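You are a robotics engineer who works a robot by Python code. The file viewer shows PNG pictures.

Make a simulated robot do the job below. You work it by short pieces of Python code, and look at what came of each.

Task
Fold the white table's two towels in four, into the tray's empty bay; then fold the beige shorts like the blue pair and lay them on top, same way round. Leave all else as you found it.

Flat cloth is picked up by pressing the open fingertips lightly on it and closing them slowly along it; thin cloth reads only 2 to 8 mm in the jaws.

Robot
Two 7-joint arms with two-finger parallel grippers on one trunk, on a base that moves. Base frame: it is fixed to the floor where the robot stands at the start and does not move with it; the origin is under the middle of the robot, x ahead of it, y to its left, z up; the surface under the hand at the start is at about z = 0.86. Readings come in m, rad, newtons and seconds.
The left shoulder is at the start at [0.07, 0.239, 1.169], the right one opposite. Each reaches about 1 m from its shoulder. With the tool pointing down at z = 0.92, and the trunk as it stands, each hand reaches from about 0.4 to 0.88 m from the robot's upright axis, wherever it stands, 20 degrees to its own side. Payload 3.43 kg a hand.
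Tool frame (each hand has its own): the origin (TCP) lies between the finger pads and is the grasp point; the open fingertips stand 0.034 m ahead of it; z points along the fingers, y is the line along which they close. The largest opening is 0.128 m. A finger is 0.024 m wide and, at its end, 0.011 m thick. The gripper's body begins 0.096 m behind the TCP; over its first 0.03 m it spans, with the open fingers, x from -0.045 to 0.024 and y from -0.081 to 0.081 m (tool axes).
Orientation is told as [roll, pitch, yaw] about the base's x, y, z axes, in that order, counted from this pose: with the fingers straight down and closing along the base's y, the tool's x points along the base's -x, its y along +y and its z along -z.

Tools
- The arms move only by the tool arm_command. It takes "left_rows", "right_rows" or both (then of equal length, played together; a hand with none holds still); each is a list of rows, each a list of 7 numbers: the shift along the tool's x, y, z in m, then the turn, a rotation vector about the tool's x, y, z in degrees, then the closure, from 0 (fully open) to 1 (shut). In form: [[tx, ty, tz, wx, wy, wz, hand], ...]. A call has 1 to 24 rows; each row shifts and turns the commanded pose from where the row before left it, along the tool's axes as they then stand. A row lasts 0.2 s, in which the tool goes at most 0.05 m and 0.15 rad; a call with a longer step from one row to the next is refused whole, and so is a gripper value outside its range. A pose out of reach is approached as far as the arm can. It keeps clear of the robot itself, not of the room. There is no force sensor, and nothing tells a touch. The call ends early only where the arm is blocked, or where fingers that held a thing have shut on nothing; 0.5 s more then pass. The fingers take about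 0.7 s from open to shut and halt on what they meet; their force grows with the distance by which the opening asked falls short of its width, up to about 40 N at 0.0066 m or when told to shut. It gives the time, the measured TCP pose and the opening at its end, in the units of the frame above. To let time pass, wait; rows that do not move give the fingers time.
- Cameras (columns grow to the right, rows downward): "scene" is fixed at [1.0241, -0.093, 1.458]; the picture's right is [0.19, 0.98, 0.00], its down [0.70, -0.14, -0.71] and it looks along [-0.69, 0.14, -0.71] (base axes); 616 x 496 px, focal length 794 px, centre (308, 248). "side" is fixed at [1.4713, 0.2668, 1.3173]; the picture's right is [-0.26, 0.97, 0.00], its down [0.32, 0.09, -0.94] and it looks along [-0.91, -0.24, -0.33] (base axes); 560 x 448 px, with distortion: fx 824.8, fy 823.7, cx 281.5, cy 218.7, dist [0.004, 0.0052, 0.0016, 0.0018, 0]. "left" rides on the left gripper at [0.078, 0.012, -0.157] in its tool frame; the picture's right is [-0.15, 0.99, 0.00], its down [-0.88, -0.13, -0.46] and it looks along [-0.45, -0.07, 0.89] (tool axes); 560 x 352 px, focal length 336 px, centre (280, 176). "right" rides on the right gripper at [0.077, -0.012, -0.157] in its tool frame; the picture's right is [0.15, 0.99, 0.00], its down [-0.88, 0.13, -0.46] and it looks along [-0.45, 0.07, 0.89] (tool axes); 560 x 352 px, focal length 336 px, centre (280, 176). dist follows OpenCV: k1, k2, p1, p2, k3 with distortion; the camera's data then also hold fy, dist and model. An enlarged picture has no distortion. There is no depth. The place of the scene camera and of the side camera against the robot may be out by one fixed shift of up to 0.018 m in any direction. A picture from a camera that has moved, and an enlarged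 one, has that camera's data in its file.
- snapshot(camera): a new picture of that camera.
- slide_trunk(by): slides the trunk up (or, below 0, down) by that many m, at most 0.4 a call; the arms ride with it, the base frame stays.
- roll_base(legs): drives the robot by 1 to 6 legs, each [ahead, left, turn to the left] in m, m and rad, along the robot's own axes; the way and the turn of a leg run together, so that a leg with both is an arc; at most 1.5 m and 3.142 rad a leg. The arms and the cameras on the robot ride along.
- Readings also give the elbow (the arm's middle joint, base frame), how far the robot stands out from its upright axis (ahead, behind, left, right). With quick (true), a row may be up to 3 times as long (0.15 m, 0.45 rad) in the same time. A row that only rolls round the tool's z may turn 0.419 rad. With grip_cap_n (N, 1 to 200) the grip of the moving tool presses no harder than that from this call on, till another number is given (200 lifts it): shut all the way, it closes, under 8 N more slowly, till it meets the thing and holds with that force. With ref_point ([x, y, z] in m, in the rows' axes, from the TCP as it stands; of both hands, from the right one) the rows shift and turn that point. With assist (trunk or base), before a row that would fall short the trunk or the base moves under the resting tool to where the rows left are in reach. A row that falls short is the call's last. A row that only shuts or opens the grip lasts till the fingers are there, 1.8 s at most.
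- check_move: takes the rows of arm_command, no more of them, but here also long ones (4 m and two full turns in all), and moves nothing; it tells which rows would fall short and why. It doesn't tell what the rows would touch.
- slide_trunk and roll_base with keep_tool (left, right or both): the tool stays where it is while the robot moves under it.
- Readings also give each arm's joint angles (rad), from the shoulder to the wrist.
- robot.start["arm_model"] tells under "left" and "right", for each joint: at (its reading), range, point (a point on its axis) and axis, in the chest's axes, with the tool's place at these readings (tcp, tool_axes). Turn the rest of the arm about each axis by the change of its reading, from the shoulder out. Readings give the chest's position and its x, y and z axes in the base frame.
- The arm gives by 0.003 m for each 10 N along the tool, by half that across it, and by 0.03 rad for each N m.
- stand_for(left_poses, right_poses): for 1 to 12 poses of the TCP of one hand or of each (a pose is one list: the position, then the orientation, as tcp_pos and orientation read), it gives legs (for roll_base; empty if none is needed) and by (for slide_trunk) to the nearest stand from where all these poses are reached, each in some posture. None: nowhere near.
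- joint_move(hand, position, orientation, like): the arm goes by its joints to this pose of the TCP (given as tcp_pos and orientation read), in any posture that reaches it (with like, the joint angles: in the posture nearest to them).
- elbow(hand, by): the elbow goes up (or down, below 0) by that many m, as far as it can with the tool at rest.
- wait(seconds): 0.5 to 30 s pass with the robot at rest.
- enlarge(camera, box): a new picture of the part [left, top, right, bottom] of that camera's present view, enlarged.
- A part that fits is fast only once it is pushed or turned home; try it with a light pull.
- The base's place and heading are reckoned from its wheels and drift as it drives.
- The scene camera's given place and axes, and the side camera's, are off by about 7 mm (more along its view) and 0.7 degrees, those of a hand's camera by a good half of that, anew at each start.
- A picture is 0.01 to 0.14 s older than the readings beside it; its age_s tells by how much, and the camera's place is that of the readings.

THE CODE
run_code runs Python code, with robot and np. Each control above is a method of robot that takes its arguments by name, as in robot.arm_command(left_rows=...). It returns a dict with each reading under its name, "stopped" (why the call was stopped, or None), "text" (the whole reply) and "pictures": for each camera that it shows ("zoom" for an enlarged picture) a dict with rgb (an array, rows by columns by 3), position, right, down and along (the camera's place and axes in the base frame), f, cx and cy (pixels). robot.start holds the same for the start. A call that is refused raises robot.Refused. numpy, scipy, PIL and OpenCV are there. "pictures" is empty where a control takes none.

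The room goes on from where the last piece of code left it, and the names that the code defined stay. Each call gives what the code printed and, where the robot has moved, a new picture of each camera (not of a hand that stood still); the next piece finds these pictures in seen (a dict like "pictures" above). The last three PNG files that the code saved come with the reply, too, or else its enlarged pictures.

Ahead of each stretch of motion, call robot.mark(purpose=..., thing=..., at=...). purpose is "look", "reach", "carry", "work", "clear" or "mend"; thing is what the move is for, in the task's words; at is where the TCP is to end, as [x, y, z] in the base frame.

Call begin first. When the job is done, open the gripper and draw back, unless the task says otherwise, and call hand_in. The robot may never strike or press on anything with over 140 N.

Request:
begin()

```text
The code runs in /workdir/runs/start0.
t: 0.0
left_tcp_pos: [0.5801, 0.1947, 1.0866]
left_orientation: [0.0, 0.002, 0.002]
left_width: 0.1281
left_joint angles: [1.864, 0.681, -1.562, 1.805, -1.306, 1.703, -1.998]
left_elbow: [0.408, 0.484, 1.272]
right_tcp_pos: [0.4841, -0.1966, 1.0716]
right_orientation: [-0.002, 0.0, -0.002]
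right_width: 0.1281
right_joint angles: [1.833, 0.778, -1.482, 2.133, -1.269, 1.7, -1.759]
right_elbow: [0.386, -0.517, 1.257]
trunk travel left (down, up): [-0.649, 0.291]
robot x, y, heading: [-0.0034, -0.0005, 0.001]
stands out: [0.63, 0.3, 0.55, 0.59]
chest position: [0.0048, -0.0001, 1.1689]
chest axes: [[1.0, 0.0, -0.0041], [0.0, 1.0, 0.0001], [0.0041, -0.0001, 1.0]]
at 0 s; pictures: scene, right, left, side
```

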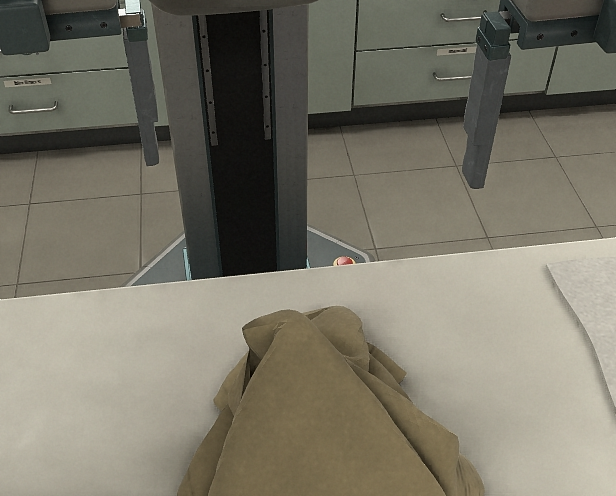

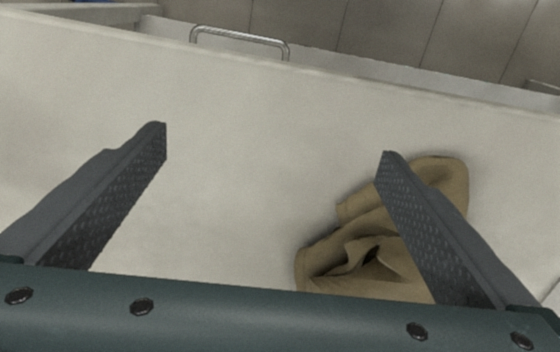

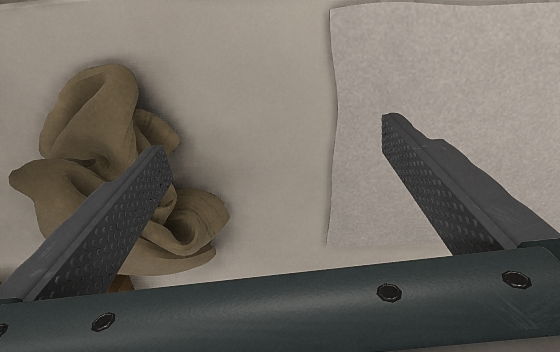

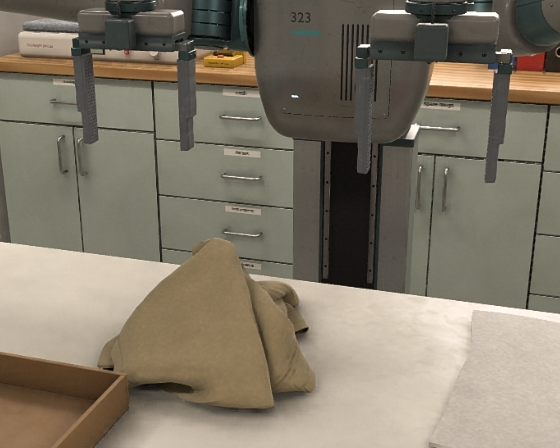

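```python
import json
print(robot.start.keys())
for k,v in robot.start.items():
    if k not in('pictures',): print(k, v if k!='arm_model' else json.dumps(v, default=lambda o:o.tolist()))
for k,p in robot.start['pictures'].items():
    print(k,{a:(b if a!='rgb' else b.shape) for a,b in p.items()})
print([m for m in dir(robot) if not m.startswith('_')])
import os;print(os.getcwd(),os.listdir('.'))
```

```text
dict_keys(['stopped', 'text', 't', 'left_tcp_pos', 'left_orientation', 'left_width', 'left_joint angles', 'left_elbow', 'right_tcp_pos', 'right_orientation', 'right_width', 'right_joint angles', 'right_elbow', 'trunk travel left (down, up)', 'robot x, y, heading', 'stands out', 'chest position', 'chest axes', 'pictures', 'arm_model'])
stopped None
text t: 0.0
left_tcp_pos: [0.5801, 0.1947, 1.0866]
left_orientation: [0.0, 0.002, 0.002]
left_width: 0.1281
left_joint angles: [1.864, 0.681, -1.562, 1.805, -1.306, 1.703, -1.998]
left_elbow: [0.408, 0.484, 1.272]
right_tcp_pos: [0.4841, -0.1966, 1.0716]
right_orientation: [-0.002, 0.0, -0.002]
right_width: 0.1281
right_joint angles: [1.833, 0.778, -1.482, 2.133, -1.269, 1.7, -1.759]
right_elbow: [0.386, -0.517, 1.257]
trunk travel left (down, up): [-0.649, 0.291]
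robot x, y, heading: [-0.0034, -0.0005, 0.001]
stands out: [0.63, 0.3, 0.55, 0.59]
chest position: [0.0048, -0.0001, 1.1689]
chest axes: [[1.0, 0.0, -0.0041], [0.0, 1.0, 0.0001], [0.0041, -0.0001, 1.0]]
t 0.0
left_tcp_pos [0.5801, 0.1947, 1.0866]
left_orientation [0.0, 0.002, 0.002]
left_width 0.1281
left_joint angles [1.864, 0.681, -1.562, 1.805, -1.306, 1.703, -1.998]
left_elbow [0.408, 0.484, 1.272]
right_tcp_pos [0.4841, -0.1966, 1.0716]
right_orientation [-0.002, 0.0, -0.002]
right_width 0.1281
right_joint angles [1.833, 0.778, -1.482, 2.133, -1.269, 1.7, -1.759]
right_elbow [0.386, -0.517, 1.257]
trunk travel left (down, up) [-0.649, 0.291]
robot x, y, heading [-0.0034, -0.0005, 0.001]
stands out [0.63, 0.3, 0.55, 0.59]
chest position [0.0048, -0.0001, 1.1689]
chest axes [[1.0, 0.0, -0.0041], [0.0, 1.0, 0.0001], [0.0041, -0.0001, 1.0]]
arm_model {"left": {"at": [1.86419, 0.68155, -1.5619, 1.80415, -1.30498, 1.70396, -1.99893], "range": [[-1.15192, 2.96706], [-0.40143, 2.56563], [-2.56563, 2.56563], [0.03491, 2.51327], [-2.86234, 2.86234], [-2.00713, 2.00713], [-3.00197, 3.00197]], "point": [[0.0652, 0.1634, 0.0006], [0.0652, 0.2395, 0.0006], [0.1606, 0.3205, 0.0299], [0.4028, 0.4841, 0.1044], [0.4753, 0.4012, 0.1277], [0.5695, 0.1949, 0.1587], [0.5699, 0.1949, 0.1037]], "axis": [[0.0, -1.0, 0.0001], [-0.2932, 0.0001, 0.9561], [-0.7425, -0.63, -0.2276], [0.2985, -0.007, -0.9544], [-0.4117, 0.9012, -0.1355], [0.9092, 0.4163, 0.0061], [-0.0067, -0.0001, 1.0]], "slides": [false, false, false, false, false, false, false], "tcp": [0.5711, 0.1949, -0.0773], "tool_axes": [[-1.0, -0.0012, -0.0067], [-0.0012, 1.0, 0.0001], [0.0067, 0.0001, -1.0]]}, "right": {"at": [1.83329, 0.77877, -1.48196, 2.13209, -1.26851, 1.69943, -1.75912], "range": [[-1.15192, 2.96706], [-0.40143, 2.56563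], [-2.56563, 2.56563], [0.03491, 2.51327], [-2.86234, 2.86234], [-2.00713, 2.00713], [-3.00197, 3.00197]], "point": [[0.0652, -0.1632, 0.0006], [0.0652, -0.2393, 0.0007], [0.1534, -0.3296, 0.0248], [0.3806, -0.5171, 0.0898], [0.4309, -0.4193, 0.1136], [0.4735, -0.1963, 0.143], [0.4739, -0.1964, 0.088]], "axis": [[0.0, -1.0, 0.0001], [0.2635, -0.0001, -0.9647], [0.6866, -0.7024, 0.1876], [-0.3226, -0.0631, 0.9444], [0.186, 0.9741, 0.1286], [-0.982, 0.1886, -0.0077], [0.0076, -0.0011, -1.0]], "slides": [false, false, false, false, false, false, false], "tcp": [0.4753, -0.1966, -0.093], "tool_axes": [[-1.0, 0.0014, -0.0076], [0.0014, 1.0, -0.0011], [0.0076, -0.0011, -1.0]]}}
scene {'position': array([ 1.0241, -0.093 ,  1.458 ]), 'right': array([0.1915, 0.9815, 0.    ]), 'down': array([ 0.6955, -0.1357, -0.7056]), 'along': array([-0.6925,  0.1351, -0.7086]), 'f': 793.9, 'cx': 308.0, 'cy': 248.0, 'age_s': 0.099, 'rgb': (496, 616, 3)}
right {'position': array([ 0.4074, -0.2081,  1.2288]), 'right': array([-0.1456,  0.9893,  0.    ]), 'down': array([0.8807, 0.1295, 0.4556]), 'along': array([ 0.4507,  0.0663, -0.8902]), 'f': 336.5, 'cx': 280.0, 'cy': 176.0, 'age_s': 0.09, 'rgb': (352, 560, 3)}
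left {'position': array([0.5035, 0.2059, 1.244 ]), 'right': array([0.1446, 0.9895, 0.001 ]), 'down': array([ 0.8813, -0.1293,  0.4545]), 'along': array([ 0.4499, -0.0649, -0.8908]), 'f': 336.5, 'cx': 280.0, 'cy': 176.0, 'age_s': 0.119, 'rgb': (352, 560, 3)}
side {'position': array([1.4713, 0.2668, 1.3173]), 'right': array([-0.2583,  0.9661,  0.    ]), 'down': array([ 0.3209,  0.0858, -0.9432]), 'along': array([-0.9112, -0.2436, -0.3322]), 'f': 824.8, 'cx': 281.5, 'cy': 218.7, 'fy': 823.7, 'dist': array([0.004 , 0.0052, 0.0016, 0.0018, 0.    ]), 'model': 'radial', 'age_s': 0.111, 'rgb': (448, 560, 3)}
['Refused', 'start']
/workdir/runs/start0 ['now.json', '.link', '.new', '.mark', '.shown', 'printed.txt', 'pics']
at 0 s; pictures: none, as the robot has not moved
```

```python
import numpy as np, cv2
from PIL import Image
from scipy.spatial.transform import Rotation as Rot
ZT=0.86
def proj(p,P):
    P=np.atleast_2d(np.array(P,float)); d=P-p['position']
    z=d@p['along']; x=d@p['right']/z; y=d@p['down']/z
    if 'dist' in p and p['dist'] is not None:
        k1,k2,p1,p2,k3=p['dist']; r2=x*x+y*y; rad=1+k1*r2+k2*r2**2+k3*r2**3
        x,y=x*rad+2*p1*x*y+p2*(r2+2*x*x), y*rad+p1*(r2+2*y*y)+2*p2*x*y
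    uv=np.stack([p['cx']+p['f']*x,p['cy']+p.get('fy',p['f'])*y],-1); uv[z<=0.01]=-1e4
    return uv
def ray(p,u,v):
    x=(u-p['cx'])/p['f']; y=(v-p['cy'])/p.get('fy',p['f'])
    if 'dist' in p and p['dist'] is not None:
        K=np.array([[p['f'],0,p['cx']],[0,p.get('fy',p['f']),p['cy']],[0,0,1.]])
        x,y=cv2.undistortPoints(np.array([[[u,v]]],float),K,np.array(p['dist'],float))[0,0]
    d=p['along']+x*p['right']+y*p['down']; return d/np.linalg.norm(d)
def back(p,u,v,z=None):
    z=ZT if z is None else z
    d=ray(p,u,v); return p['position']+d*(z-p['position'][2])/d[2]
def tri(obs):
    A=np.zeros((3,3));b=np.zeros(3)
    for p,u,v in obs:
        d=ray(p,u,v);M=np.eye(3)-np.outer(d,d);A+=M;b+=M@p['position']
    X=np.linalg.solve(A,b)
    return X,[float(np.linalg.norm(np.cross(X-p['position'],ray(p,u,v)))) for p,u,v in obs]
def ortho(p,xr=(0.3,1.3),yr=(-0.8,0.8),z=None,s=700,grid=0.1):
    # picture: up = +x, left = +y
    z=ZT if z is None else z
    H=int(round((xr[1]-xr[0])*s));W=int(round((yr[1]-yr[0])*s))
    X,Y=np.meshgrid(xr[1]-(np.arange(H)+.5)/s,yr[1]-(np.arange(W)+.5)/s,indexing='ij')
    uv=proj(p,np.stack([X.ravel(),Y.ravel(),np.full(X.size,z)],-1)).reshape(H,W,2).astype(np.float32)
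    im=cv2.remap(np.ascontiguousarray(p['rgb']),uv[...,0],uv[...,1],cv2.INTER_CUBIC)
    if grid: im=drawgrid(im,xr,yr,s,grid)
    return im
def drawgrid(im,xr,yr,s,grid=0.1):
    im=im.copy(); ov=im.copy(); H,W=im.shape[:2]
    for x in np.arange(np.ceil(xr[0]/grid-1e-6)*grid,xr[1]+1e-6,grid):
        r=int(round((xr[1]-x)*s)); cv2.line(ov,(0,r),(W,r),(0,255,255),1)
    for y in np.arange(np.ceil(yr[0]/grid-1e-6)*grid,yr[1]+1e-6,grid):
        c=int(round((yr[1]-y)*s)); cv2.line(ov,(c,0),(c,H),(0,255,255),1)
    im=cv2.addWeighted(ov,0.3,im,0.7,0)
    for x in np.arange(np.ceil(xr[0]/grid-1e-6)*grid,xr[1]+1e-6,grid):
        r=int(round((xr[1]-x)*s)); cv2.putText(im,'%.2f'%x,(2,r-2),0,0.38,(255,60,60),1,cv2.LINE_AA)
    for y in np.arange(np.ceil(yr[0]/grid-1e-6)*grid,yr[1]+1e-6,grid):
        c=int(round((yr[1]-y)*s)); cv2.putText(im,'%.2f'%y,(c+2,12),0,0.38,(255,60,60),1,cv2.LINE_AA)
    return im
def save(im,n): Image.fromarray(im).save(n)
P0=robot.start['pictures']
save(np.vstack([np.hstack([ortho(P0[k],s=450) for k in ks]) for ks in (('scene','side'),('left','right'))]),'o.png')
```

```text
at 0 s; pictures: o.png
```

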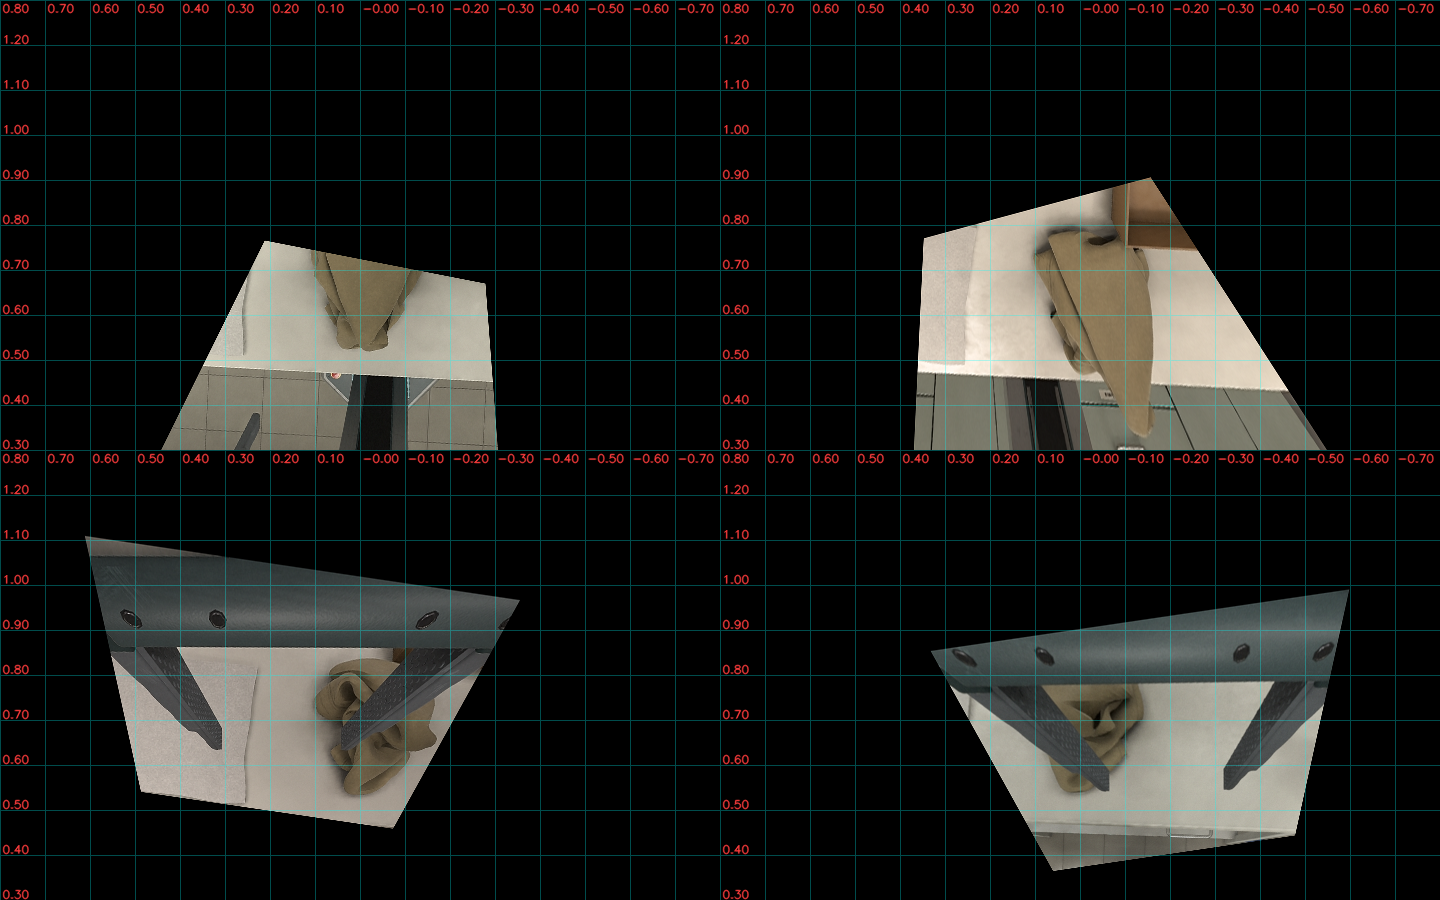

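```python
R0=np.diag([-1.,1,-1])
def RM(rpy): return Rot.from_euler('xyz',rpy).as_matrix()@R0
def RD(r=0,p=0,y=0): return RM(np.radians([r,p,y]))
def RPY(R): return Rot.from_matrix(R@R0).as_euler('xyz')
S={'last':robot.start}
def cur(h):
    r=S['last']; return np.array(r[h+'_tcp_pos'],float),RM(r[h+'_orientation'])
def rows_from(p,R,poses):
    rows=[]
    for q,Q,g in poses:
        t=R.T@(q-p); w=Rot.from_matrix(R.T@Q).as_rotvec(degrees=True)
        rows.append([*map(float,t),*map(float,w),float(g)]); p,R=q,Q
    return rows
def interp(p,R,q,Q,n,g0,g1=None,ease=False):
    g1=g0 if g1 is None else g1
    rv=Rot.from_matrix(R.T@Q).as_rotvec(); out=[]
    for i in range(1,n+1):
        s=i/n
        if ease: s=0.5*s+0.5*(0.5-0.5*np.cos(np.pi*s))
        out.append((p+(np.array(q)-p)*s,R@Rot.from_rotvec(rv*s).as_matrix(),g0+(g1-g0)*i/n))
    return out
def nrows(p,R,q,Q,v=0.04,w=0.12):
    return max(1,int(np.ceil(max(np.linalg.norm(np.array(q)-p)/v,Rot.from_matrix(R.T@Q).magnitude()/w))))
def show(r):
    print('t',r['t'],'stopped',r['stopped'])
    for h in('left','right'):
        print(h,r[h+'_tcp_pos'],np.round(np.degrees(r[h+'_orientation']),1),'w',r[h+'_width'],'q',r[h+'_joint angles'],'el',r[h+'_elbow'])
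    print('base',r['robot x, y, heading'],'chest',r['chest position'])
pl,Rl=cur('left');pr,Rr=cur('right')
L=rows_from(pl,Rl,interp(pl,Rl,[0.53,0.33,1.33],RD(0,-3,12),8,0,ease=True))
Rw=rows_from(pr,Rr,interp(pr,Rr,[0.52,-0.27,1.33],RD(0,-5,-8),8,0,ease=True))
c=robot.check_move(left_rows=L,right_rows=Rw);print(c['text'])
```

```text
every row is in reach
at 0 s; pictures: scene, side
```

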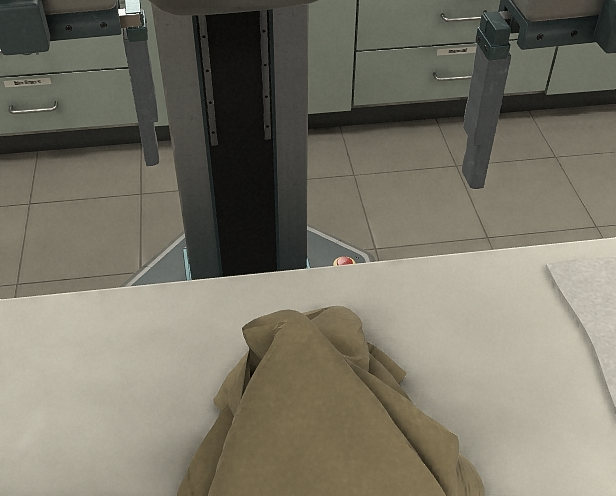

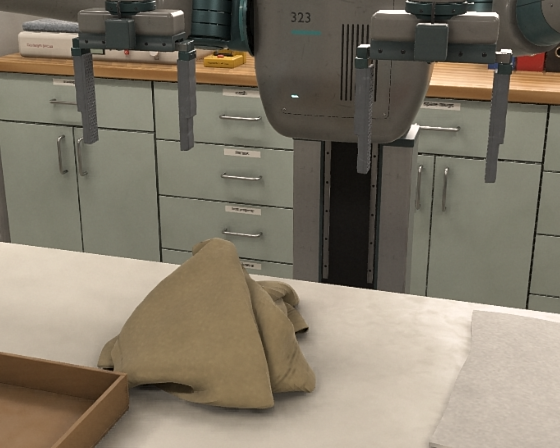

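```python
L=rows_from(pl,Rl,interp(pl,Rl,[0.53,0.33,1.34],RD(0,-7,14),8,0,ease=True))
Rw=rows_from(pr,Rr,interp(pr,Rr,[0.52,-0.27,1.34],RD(0,-9,-8),8,0,ease=True))
robot.mark(purpose='look',thing='towels, tray and blue shorts on the white table',at=[0.53,0.33,1.34])
r=robot.arm_command(left_rows=L,right_rows=Rw);S['last']=r;show(r)
P1=r['pictures']
save(np.vstack([ortho(P1[k],xr=(0.35,1.35),yr=(-1.1,1.3),s=550) for k in ('left','right')]),'o.png')
```

```text
t 3.0 stopped None
left [0.5273, 0.33, 1.3414] [ 0.1 -6.8 13.7] w 0.1281 q [2.541, 0.784, -1.902, 1.552, -1.009, 1.894, -2.154] el [0.262, 0.52, 1.432]
right [0.5181, -0.2703, 1.3409] [ 0.2 -9.  -8.1] w 0.1281 q [2.491, 0.737, -1.78, 1.634, -1.002, 1.859, -2.086] el [0.281, -0.503, 1.435]
base [-0.0034, -0.0005, 0.001] chest [0.0036, 0.0001, 1.1692]
Traceback (most recent call last):
  File "code4", line 7, in <module>
    save(np.vstack([ortho(P1[k],xr=(0.35,1.35),yr=(-1.1,1.3),s=550) for k in ('left','right')]),'o.png')
                          ~~^^^
KeyError: 'left'
at 3 s; pictures: scene, right, left, side
```

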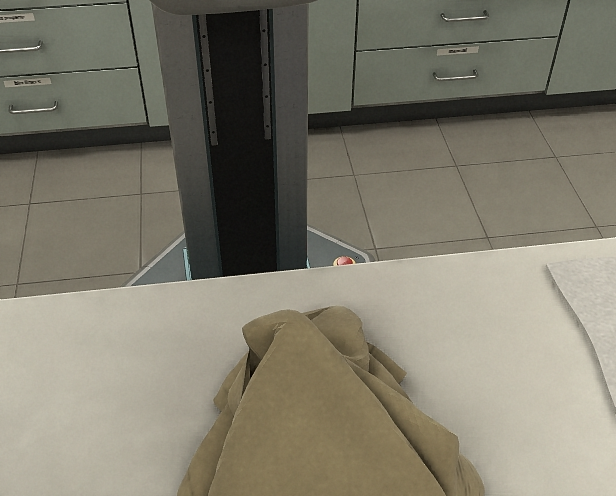

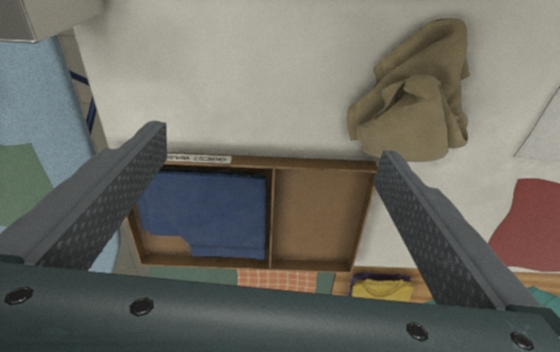

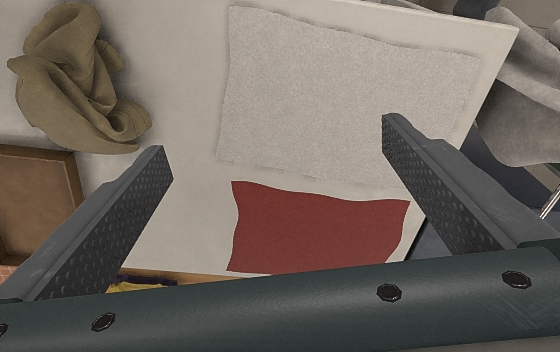

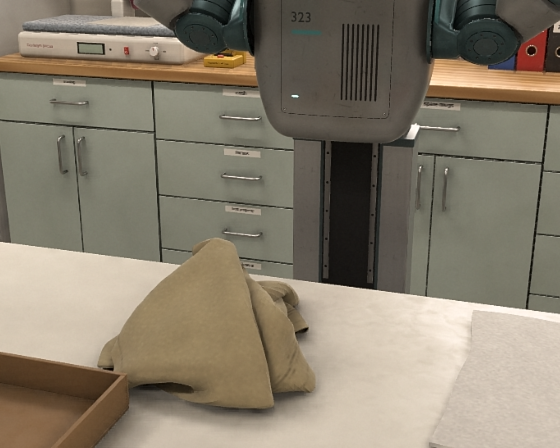

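```python
P1={k:dict(v) for k,v in seen.items()}
save(np.vstack([ortho(P1[k],xr=(0.4,1.3),yr=(-0.9,1.0),s=700) for k in ('left','right')]),'o.png')
z=robot.enlarge(camera='right',box=[120,140,300,280]); Zb=z['pictures']['zoom']; print({a:(b if a!='rgb' else b.shape) for a,b in Zb.items()})
save(Zb['rgb'][::-1,::-1].copy(),'blue.png')
z=robot.enlarge(camera='right',box=[320,5,500,175]); Zs=z['pictures']['zoom']
z=robot.enlarge(camera='left',box=[0,0,180,170]); Zs2=z['pictures']['zoom']
print(Zs['rgb'].shape,Zs2['rgb'].shape)
save(np.hstack([Zs2['rgb'][::-1,::-1],Zs['rgb'][::-1,::-1]]),'sh.png')
```

```text
{'position': array([ 0.417 , -0.2679,  1.4839]), 'right': array([-0.0041,  0.9998, -0.0189]), 'down': array([0.8082, 0.0145, 0.5887]), 'along': array([ 0.5889, -0.0129, -0.8081]), 'f': 846.1, 'cx': 456.0, 'cy': 90.5, 'age_s': 0.1, 'rgb': (352, 560, 3)}
(352, 560, 3) (352, 560, 3)
at 3 s; pictures: o.png, blue.png, sh.png
```

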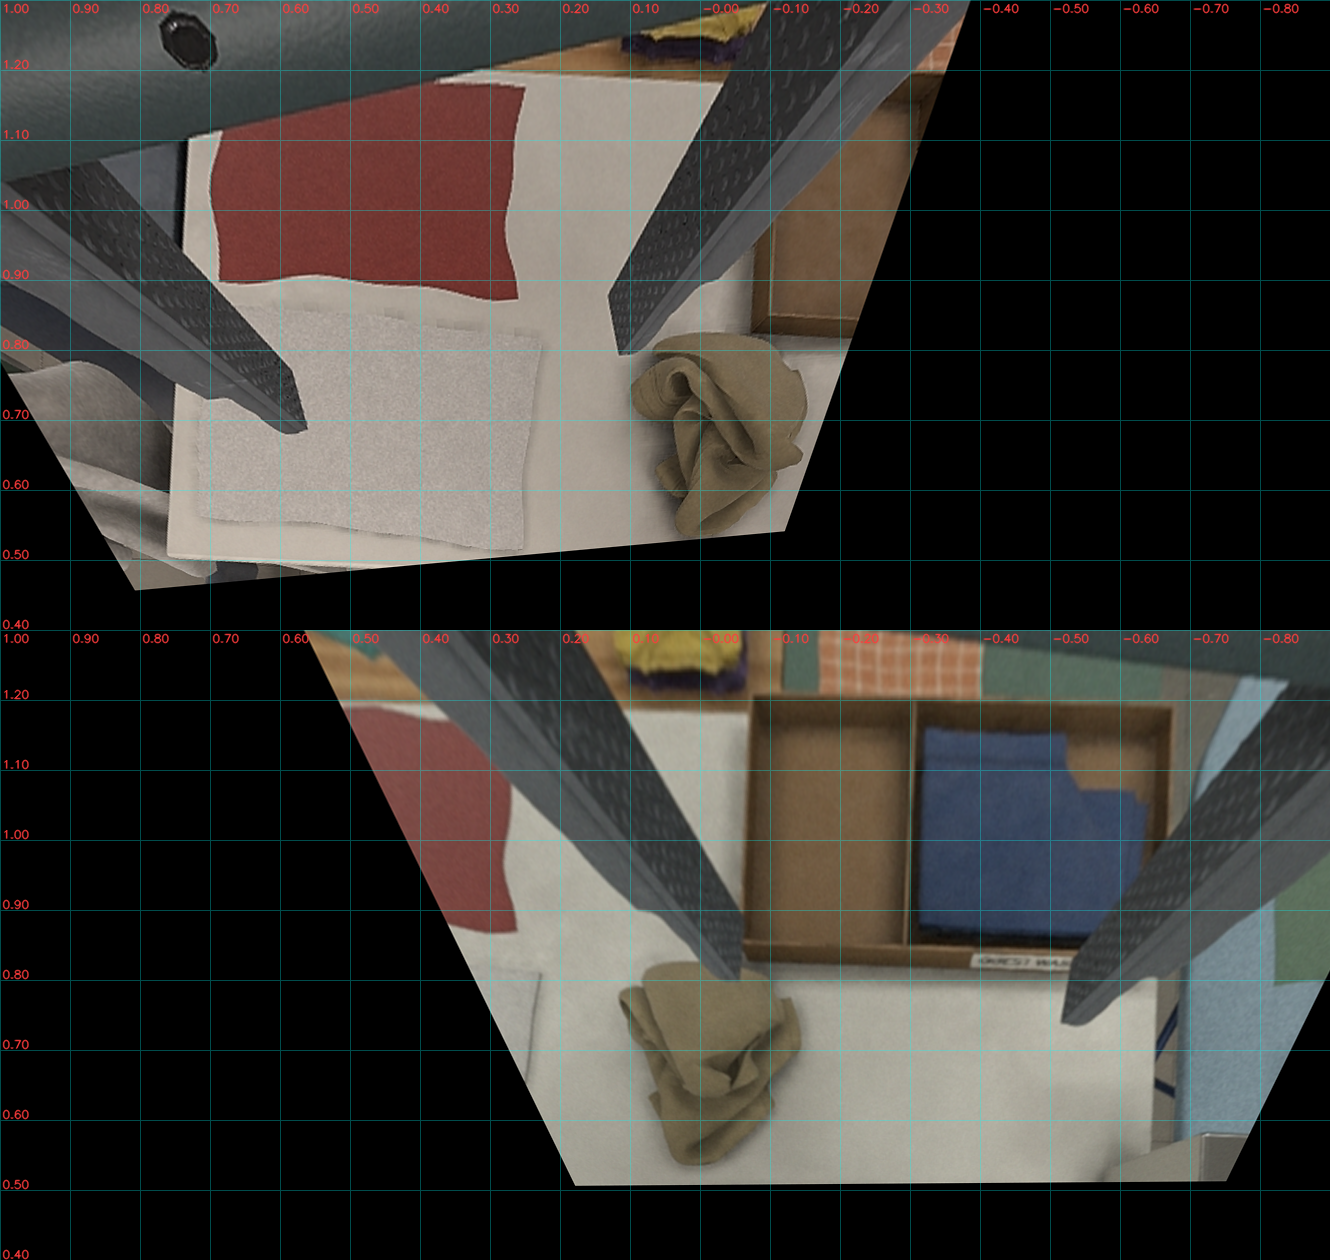

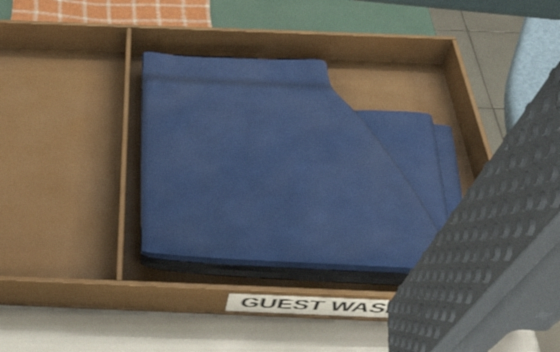

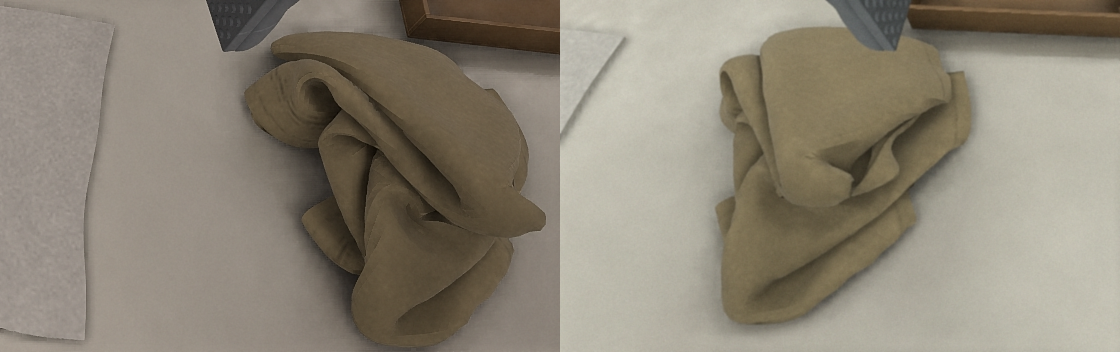

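```python
def hires(cam,box=None,k=3):
    # stitched enlarged picture of a box of the camera's view, k times
    base=robot.snapshot(camera=cam)['pictures'][cam]
    H,W=base['rgb'].shape[:2]
    box=box or [0,0,W,H]
    tw,th=W/k,H/k
    l,t,rr,b=box
    nx=max(1,int(np.ceil((rr-l)/(tw-2))));ny=max(1,int(np.ceil((b-t)/(th-2))))
    out={a:base[a] for a in('position','right','down','along')}
    out['f']=base['f']*k; out['cx']=(base['cx']-l)*k; out['cy']=(base['cy']-t)*k
    OW,OH=int((rr-l)*k),int((b-t)*k); im=np.zeros((OH,OW,3),np.uint8)
    U,V=np.meshgrid(np.arange(OW),np.arange(OH))
    xn=(U-out['cx'])/out['f'];yn=(V-out['cy'])/out['f']
    for j in range(ny):
        for i in range(nx):
            x0=l+(0 if nx==1 else i*((rr-l)-tw)/(nx-1)); y0=t+(0 if ny==1 else j*((b-t)-th)/(ny-1))
            x0=min(max(x0,0),W-tw);y0=min(max(y0,0),H-th)
            z=robot.enlarge(camera=cam,box=[float(x0),float(y0),float(min(W,x0+tw)),float(min(H,y0+th))])['pictures']['zoom']
            D=base['along'][None,None]+xn[...,None]*base['right']+yn[...,None]*base['down']
            dz=D@z['along']; mu=(z['cx']+z['f']*(D@z['right'])/dz).astype(np.float32); mv=(z['cy']+z.get('fy',z['f'])*(D@z['down'])/dz).astype(np.float32)
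            hh,ww=z['rgb'].shape[:2]
            m=(mu>=0)&(mu<=ww-1)&(mv>=0)&(mv<=hh-1)
            w=cv2.remap(np.ascontiguousarray(z['rgb']),mu,mv,cv2.INTER_LINEAR); im[m]=w[m]
    out['rgb']=im; return out
def bright(im,g=0.75,k=1.0): return np.clip(255*(im/255.)**g*k,0,255).astype(np.uint8)
Hb=hires('right',[120,145,290,280],6)
save(bright(Hb['rgb'][::-1,::-1].copy(),0.7,1.15),'blue.png')
HL=hires('left',None,3);HR=hires('right',None,3)
save(HL['rgb'][::-1,::-1].copy(),'hl.png');save(HR['rgb'][::-1,::-1].copy(),'hr.png')
```

```text
at 3 s; pictures: blue.png, hl.png, hr.png
```

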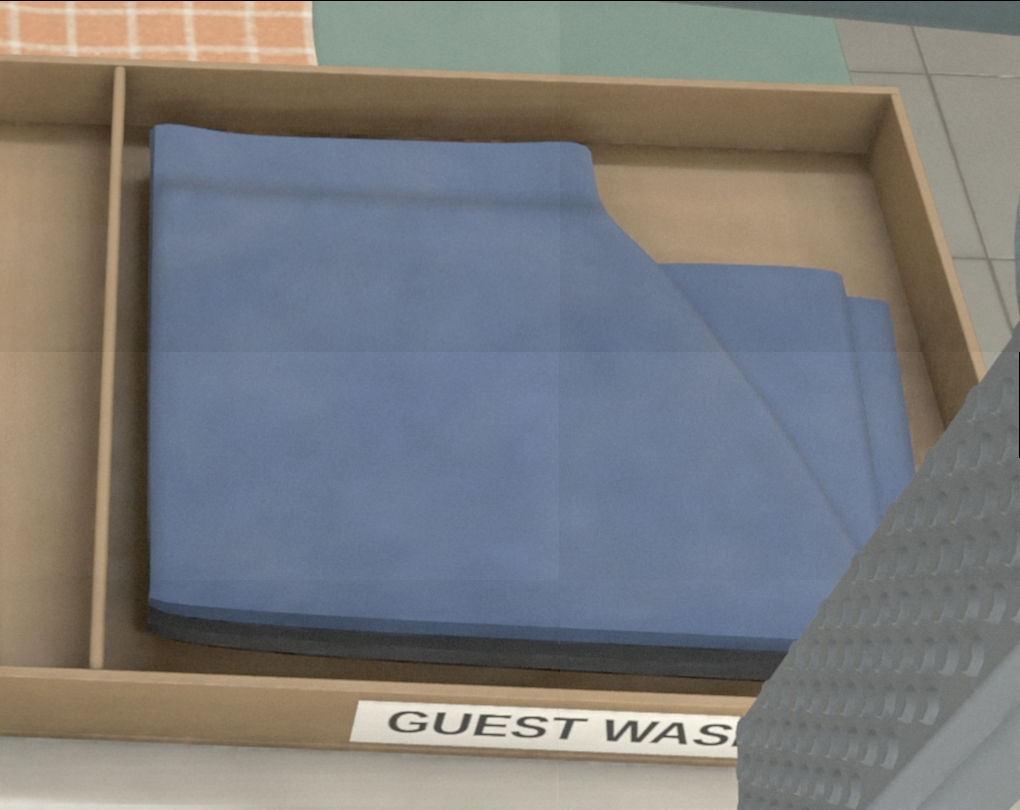

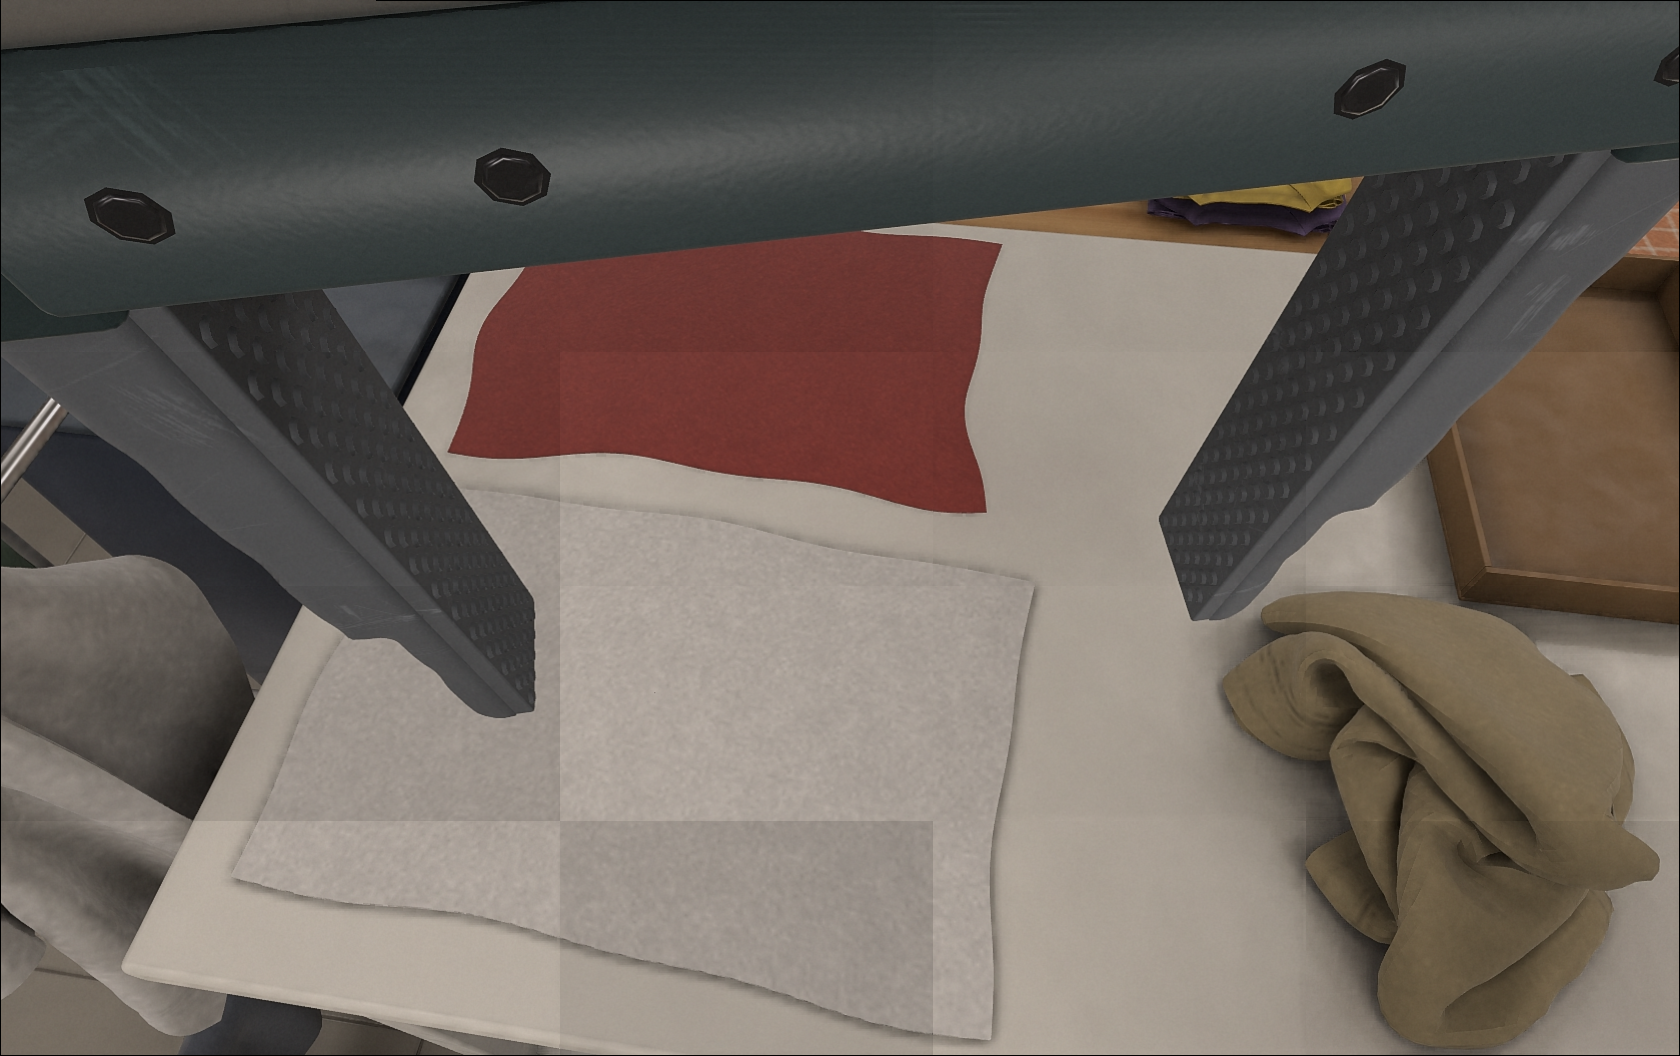

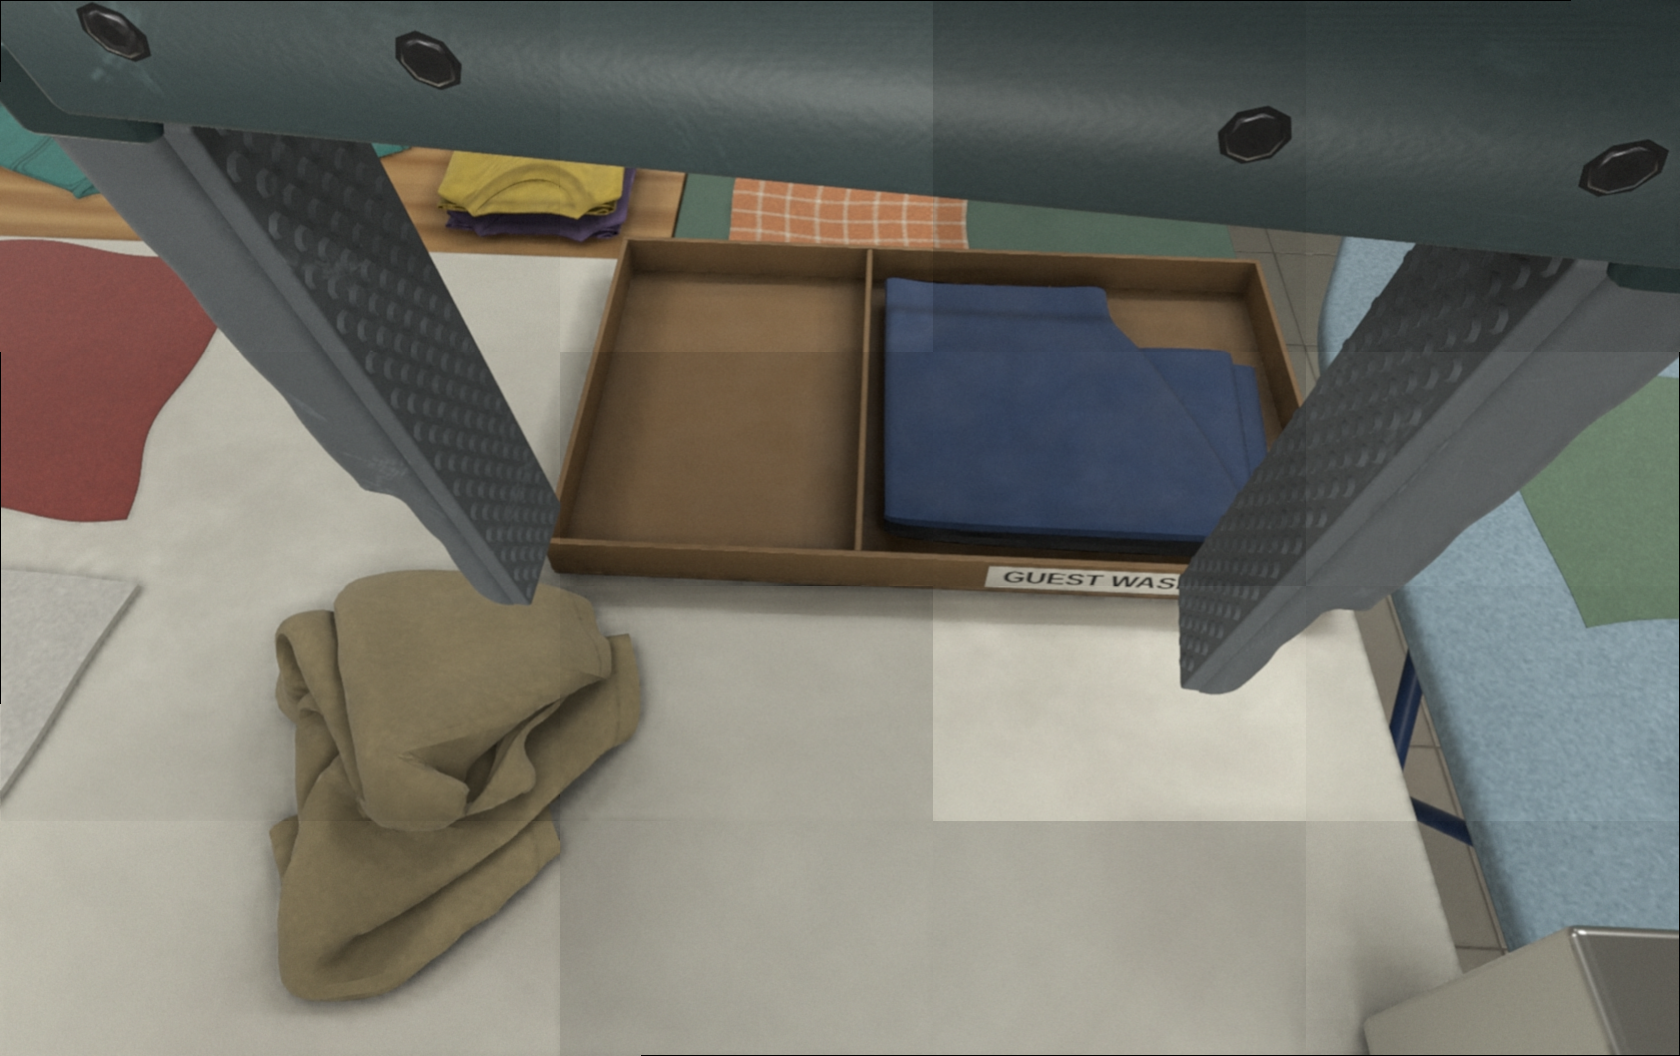

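```python
def fl(p,u,v): # pixel in the 180-degree turned picture -> own pixel
    H,W=p['rgb'].shape[:2]; return (p,W-1-u,H-1-v)
print('red near right',tri([fl(HL,986,512),fl(HR,127,519)]))
print('white far right',tri([fl(HL,1033,582),fl(HR,138,583)]))
print('tray near-left bottom',tri([fl(HL,1462,599),fl(HR,556,572)]))
print('tray near-left top',tri([fl(HL,1486,568),fl(HR,551,540)]))
for n,(u,v) in dict(wNR=(991,1039),wFR=(1033,582),wNL=(232,876),wF=(470,489),rNR=(986,512),rFR=(1002,244),rNL=(448,452),tabNL=(122,968)).items(): print(n,back(*fl(HL,u,v)).round(3))
for n,(u,v) in dict(NL=(551,540),FL=(626,238),divN=(858,549),divF=(870,250),FR=(1259,262)).items(): print('tray rim',n,back(*fl(HR,u,v),z=0.91).round(3))
for n,(u,v) in dict(NLb=(556,572),FLin=(634,271),FRin=(1245,294)).items(): print('tray floor',n,back(*fl(HR,u,v),z=0.863).round(3))
AM=robot.start['arm_model']
def fk(h,q):
    m=AM[h]; T=np.eye(4); pts=[];axs=[]
    for i in range(7):
        a=np.array(m['axis'][i]);a=a/np.linalg.norm(a);p=np.array(m['point'][i])
        pts.append(T[:3,:3]@p+T[:3,3]);axs.append(T[:3,:3]@a)
        Rj=Rot.from_rotvec(a*(q[i]-m['at'][i])).as_matrix();J=np.eye(4);J[:3,:3]=Rj;J[:3,3]=p-Rj@p;T=T@J
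    return T[:3,:3]@np.array(m['tcp'])+T[:3,3],T[:3,:3]@np.array(m['tool_axes']).T,np.array(pts),np.array(axs)
r=S['last']
for h in('left','right'):
    p,R,pts,_=fk(h,r[h+'_joint angles']);print(h,p+r['chest position'],np.degrees(RPY(R)).round(1))
from scipy.optimize import least_squares
def ik(h,p,R,q0,chest):
    rg=np.array(AM[h]['range']);q0=np.clip(q0,rg[:,0]+.02,rg[:,1]-.02)
    def f(q):
        a,B,_,_=fk(h,q);return np.r_[(a+chest-p)*10,Rot.from_matrix(B@R.T).as_rotvec()*2,0.01*(q-q0)]
    s=least_squares(f,q0,bounds=(rg[:,0]+.01,rg[:,1]-.01));return s.x,np.linalg.norm(s.fun[:6])
ch=np.array([0.10,0.30,1.169])
for h,pts,ys in(('left',[(0.85,0.68),(0.56,0.70)],(90,-90,0)),('right',[(0.81,0.25),(0.52,0.27)],(-90,90,0))):
    for x,y in pts:
        for yaw in ys:
            q0=np.array(robot.start[h+'_joint angles']);q0[6]+=np.radians(yaw)*(1 if h=='left' else -1)
            q,e=ik(h,np.array([x,y,0.894]),RD(0,0,yaw),q0,ch);print(h,x,y,yaw,q.round(2),round(e,3),(fk(h,q)[2][3]+ch).round(2))
```

```text
red near right (array([0.87078986, 0.26072185, 0.86129262]), [0.0017833698726957023, 0.0017833698726956021])
white far right (array([0.81137574, 0.22675349, 0.86383913]), [0.0011487182024089175, 0.0011487182024090092])
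tray near-left bottom (array([ 0.82306057, -0.07134954,  0.86493834]), [0.0005486517412863437, 0.0005486517412862777])
tray near-left top (array([ 0.82914726, -0.07338835,  0.8967851 ]), [0.0005498606283822723, 0.000549860628382156])
wNR [0.516 0.253 0.86 ]
wFR [0.815 0.226 0.86 ]
wNL [0.564 0.719 0.86 ]
wF [0.864 0.659 0.86 ]
rNR [0.874 0.26  0.86 ]
rFR [1.176 0.25  0.86 ]
rNL [0.898 0.687 0.86 ]
tabNL [0.507 0.761 0.86 ]
tray rim NL [ 0.821 -0.078  0.91 ]
tray rim FL [ 1.148 -0.088  0.91 ]
tray rim divN [ 0.817 -0.29   0.91 ]
tray rim divF [ 1.137 -0.303  0.91 ]
tray rim FR [ 1.13  -0.646  0.91 ]
tray floor NLb [ 0.825 -0.071  0.863]
tray floor FLin [ 1.16  -0.086  0.863]
tray floor FRin [ 1.143 -0.652  0.863]
left [0.52100154 0.33000138 1.34576703] [ 0.  -7.3 13.7]
right [ 0.51160614 -0.27078068  1.34506137] [ 0.2 -9.5 -8.1]
left 0.85 0.68 90 [ 1.57  0.65 -1.7   1.03 -1.51  1.46 -1.2 ] 0.0 [0.53 0.77 1.16]
left 0.85 0.68 -90 [ 1.99  0.65 -2.56  1.75 -2.11  0.71 -2.99] 1.378 [0.5  0.78 1.29]
left 0.85 0.68 0 [ 1.57  0.65 -1.7   1.02 -1.51  1.46 -2.77] 0.0 [0.53 0.77 1.16]
left 0.56 0.7 90 [ 1.62  1.27 -1.75  2.15 -1.63  1.45 -0.68] 0.0 [0.32 0.94 1.17]
left 0.56 0.7 -90 [ 2.14  0.95 -2.56  2.42 -2.01  1.19 -2.99] 0.897 [0.4  0.88 1.29]
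left 0.56 0.7 0 [ 1.62  1.27 -1.75  2.15 -1.63  1.45 -2.25] 0.0 [0.32 0.94 1.17]
right 0.81 0.25 -90 [ 1.55  0.23 -1.67  1.18 -1.54  1.47 -0.62] 0.0 [ 0.59 -0.    1.16]
right 0.81 0.25 90 [ 2.05  0.06 -2.54  1.68 -1.57  0.57 -2.99] 0.884 [0.56 0.05 1.34]
right 0.81 0.25 0 [ 1.55  0.23 -1.67  1.18 -1.54  1.47 -2.19] 0.0 [ 0.59 -0.    1.16]
right 0.52 0.27 -90 [ 1.52  0.37 -1.64  2.2  -1.66  1.53  0.26] 0.0 [ 0.58 -0.06  1.15]
right 0.52 0.27 90 [ 1.53  0.37 -1.65  2.2  -1.66  1.52 -2.88] 0.0 [ 0.58 -0.06  1.15]
right 0.52 0.27 0 [ 1.52  0.37 -1.64  2.2  -1.66  1.53 -1.31] 0.0 [ 0.58 -0.06  1.15]
at 3 s; pictures: none, as the robot has not moved
```

```python
def G(w): return float(np.clip(1-w/0.128,0,1))
def TR(yaw,tilt=0,hd=0,lean=0):
    # tool with given yaw, fingers tilted by tilt deg toward heading hd (deg from +x)
    ax=np.array([np.sin(np.radians(hd)),-np.cos(np.radians(hd)),0.])
    return Rot.from_rotvec(ax*np.radians(tilt)).as_matrix()@RD(0,0,yaw)
def tcp(tip,R): return np.array(tip,float)-0.034*R[:,2]
def chk(L=None,Rr=None,off=(0,0,0)):
    kw={}
    for h,W in(('left',L),('right',Rr)):
        if W: kw[h+'_rows']=rows_from(*cur(h),[(np.array(p)-np.array(off),Q,g) for p,Q,g in W])
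    try: t=robot.check_move(**kw)['text']
    except robot.Refused as e: t='REFUSED '+str(e)
    print(t.split('\nat ')[0])
print(TR(84,30,-6).round(2))
for off in((0.08,0.34,0),(0.05,0.38,0)):
    o=np.array(off)
    L=[(np.array([0.58,0.33,1.22])+o,TR(84),0.6),([0.842,0.675,0.95],TR(84),0.6),([0.842,0.675,0.892],TR(84),1),([0.71,0.685,1.01],TR(84,15,-6),1),(tcp([0.59,0.695,0.88],TR(84,30,-6)),TR(84,30,-6),1)]
    Rr=[(np.array([0.60,-0.1,1.22])+o,TR(-96),0.6),([0.795,0.25,0.95],TR(-96),0.6),([0.795,0.25,0.892],TR(-96),1),([0.67,0.26,1.01],TR(-96,15,-6),1),(tcp([0.545,0.27,0.88],TR(-96,30,-6)),TR(-96,30,-6),1)]
    chk(L,Rr,off)
```

```text
[[-0.1  -0.86  0.5 ]
 [-0.99  0.09 -0.05]
 [ 0.   -0.5  -0.87]]
every row is in reach
every row is in reach
at 3 s; pictures: scene, side
```

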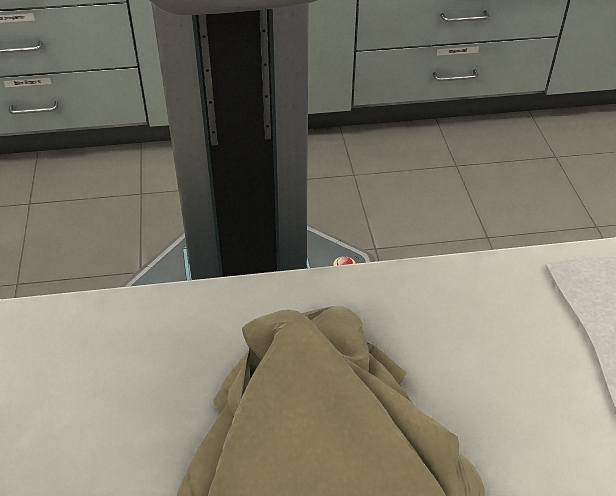

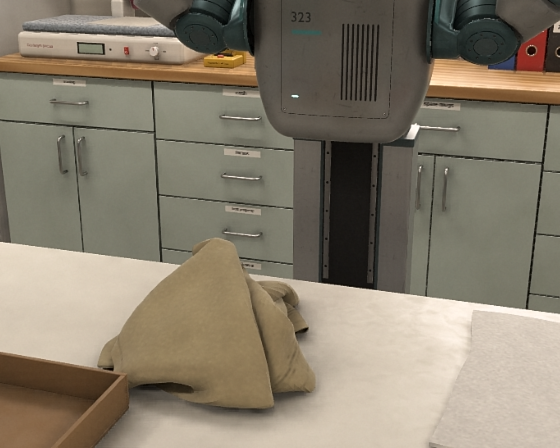

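```python
GR={'left':0.,'right':0.}
CMD={}
def play(L=None,Rr=None,fromcmd=False,quiet=False,**kw):
    # L, Rr: lists of (pos,R,closure), one per row
    n=max(len(L or []),len(Rr or []))
    P={}
    for h,W in(('left',L),('right',Rr)):
        if W: P[h]=list(W)+[W[-1]]*(n-len(W))
    nch=int(np.ceil(n/24)); cuts=[int(round(i*n/nch)) for i in range(nch+1)] if 'cuts' not in kw else kw.pop('cuts')
    for a,b in zip(cuts[:-1],cuts[1:]):
        args={}
        for h in P:
            p,R=CMD[h] if (fromcmd and h in CMD) else cur(h)
            args[h+'_rows']=rows_from(p,R,[(np.array(q,float),Q,g) for q,Q,g in P[h][a:b]])
        r=robot.arm_command(**args,**kw);S['last']=r
        for h in P: CMD[h]=(np.array(P[h][b-1][0],float),P[h][b-1][1]);GR[h]=P[h][b-1][2]
        if r['stopped']: print('STOP',r['text']);break
    if not quiet: show(r)
    for h in P: print(h,'err mm',((cur(h)[0]-CMD[h][0])*1000).round(1),'deg',np.degrees(Rot.from_matrix(cur(h)[1]@CMD[h][1].T).as_rotvec()).round(1))
    return r
def line(h,q,Q,g=None,n=None,v=0.036,w=0.11,start=None,ease=True):
    p,R=cur(h) if start is None else start[:2]
    g0=GR[h] if start is None else start[2]
    n=n or nrows(p,R,q,Q,v,w)
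    return interp(p,R,np.array(q,float),Q,n,g0,g,ease)
robot.mark(purpose='reach',thing='white towel',at=[0.56,0.33,1.22])
r=play(line('left',[0.56,0.33,1.22],TR(84),G(0.045),n=14),line('right',[0.58,-0.09,1.22],TR(-96),G(0.045),n=14))
```

```text
t 7.0 stopped None
left [0.5612, 0.331, 1.2191] [-0.3  0.1 84.3] w 0.045 q [2.487, 0.785, -2.168, 1.649, -0.969, 1.641, -0.977] el [0.28, 0.523, 1.413]
right [0.5805, -0.0896, 1.219] [ -0.1  -0.3 -95.8] w 0.045 q [2.41, 0.326, -2.093, 1.529, -0.782, 1.477, -0.524] el [0.359, -0.35, 1.467]
base [-0.0034, -0.0005, 0.001] chest [0.0045, 0.0011, 1.1689]
left err mm [ 1.2  1.  -0.9] deg [-0.1 -0.3  0.3]
right err mm [ 0.5  0.4 -1. ] deg [-0.3  0.1  0.2]
at 7 s; pictures: scene, right, left, side
```

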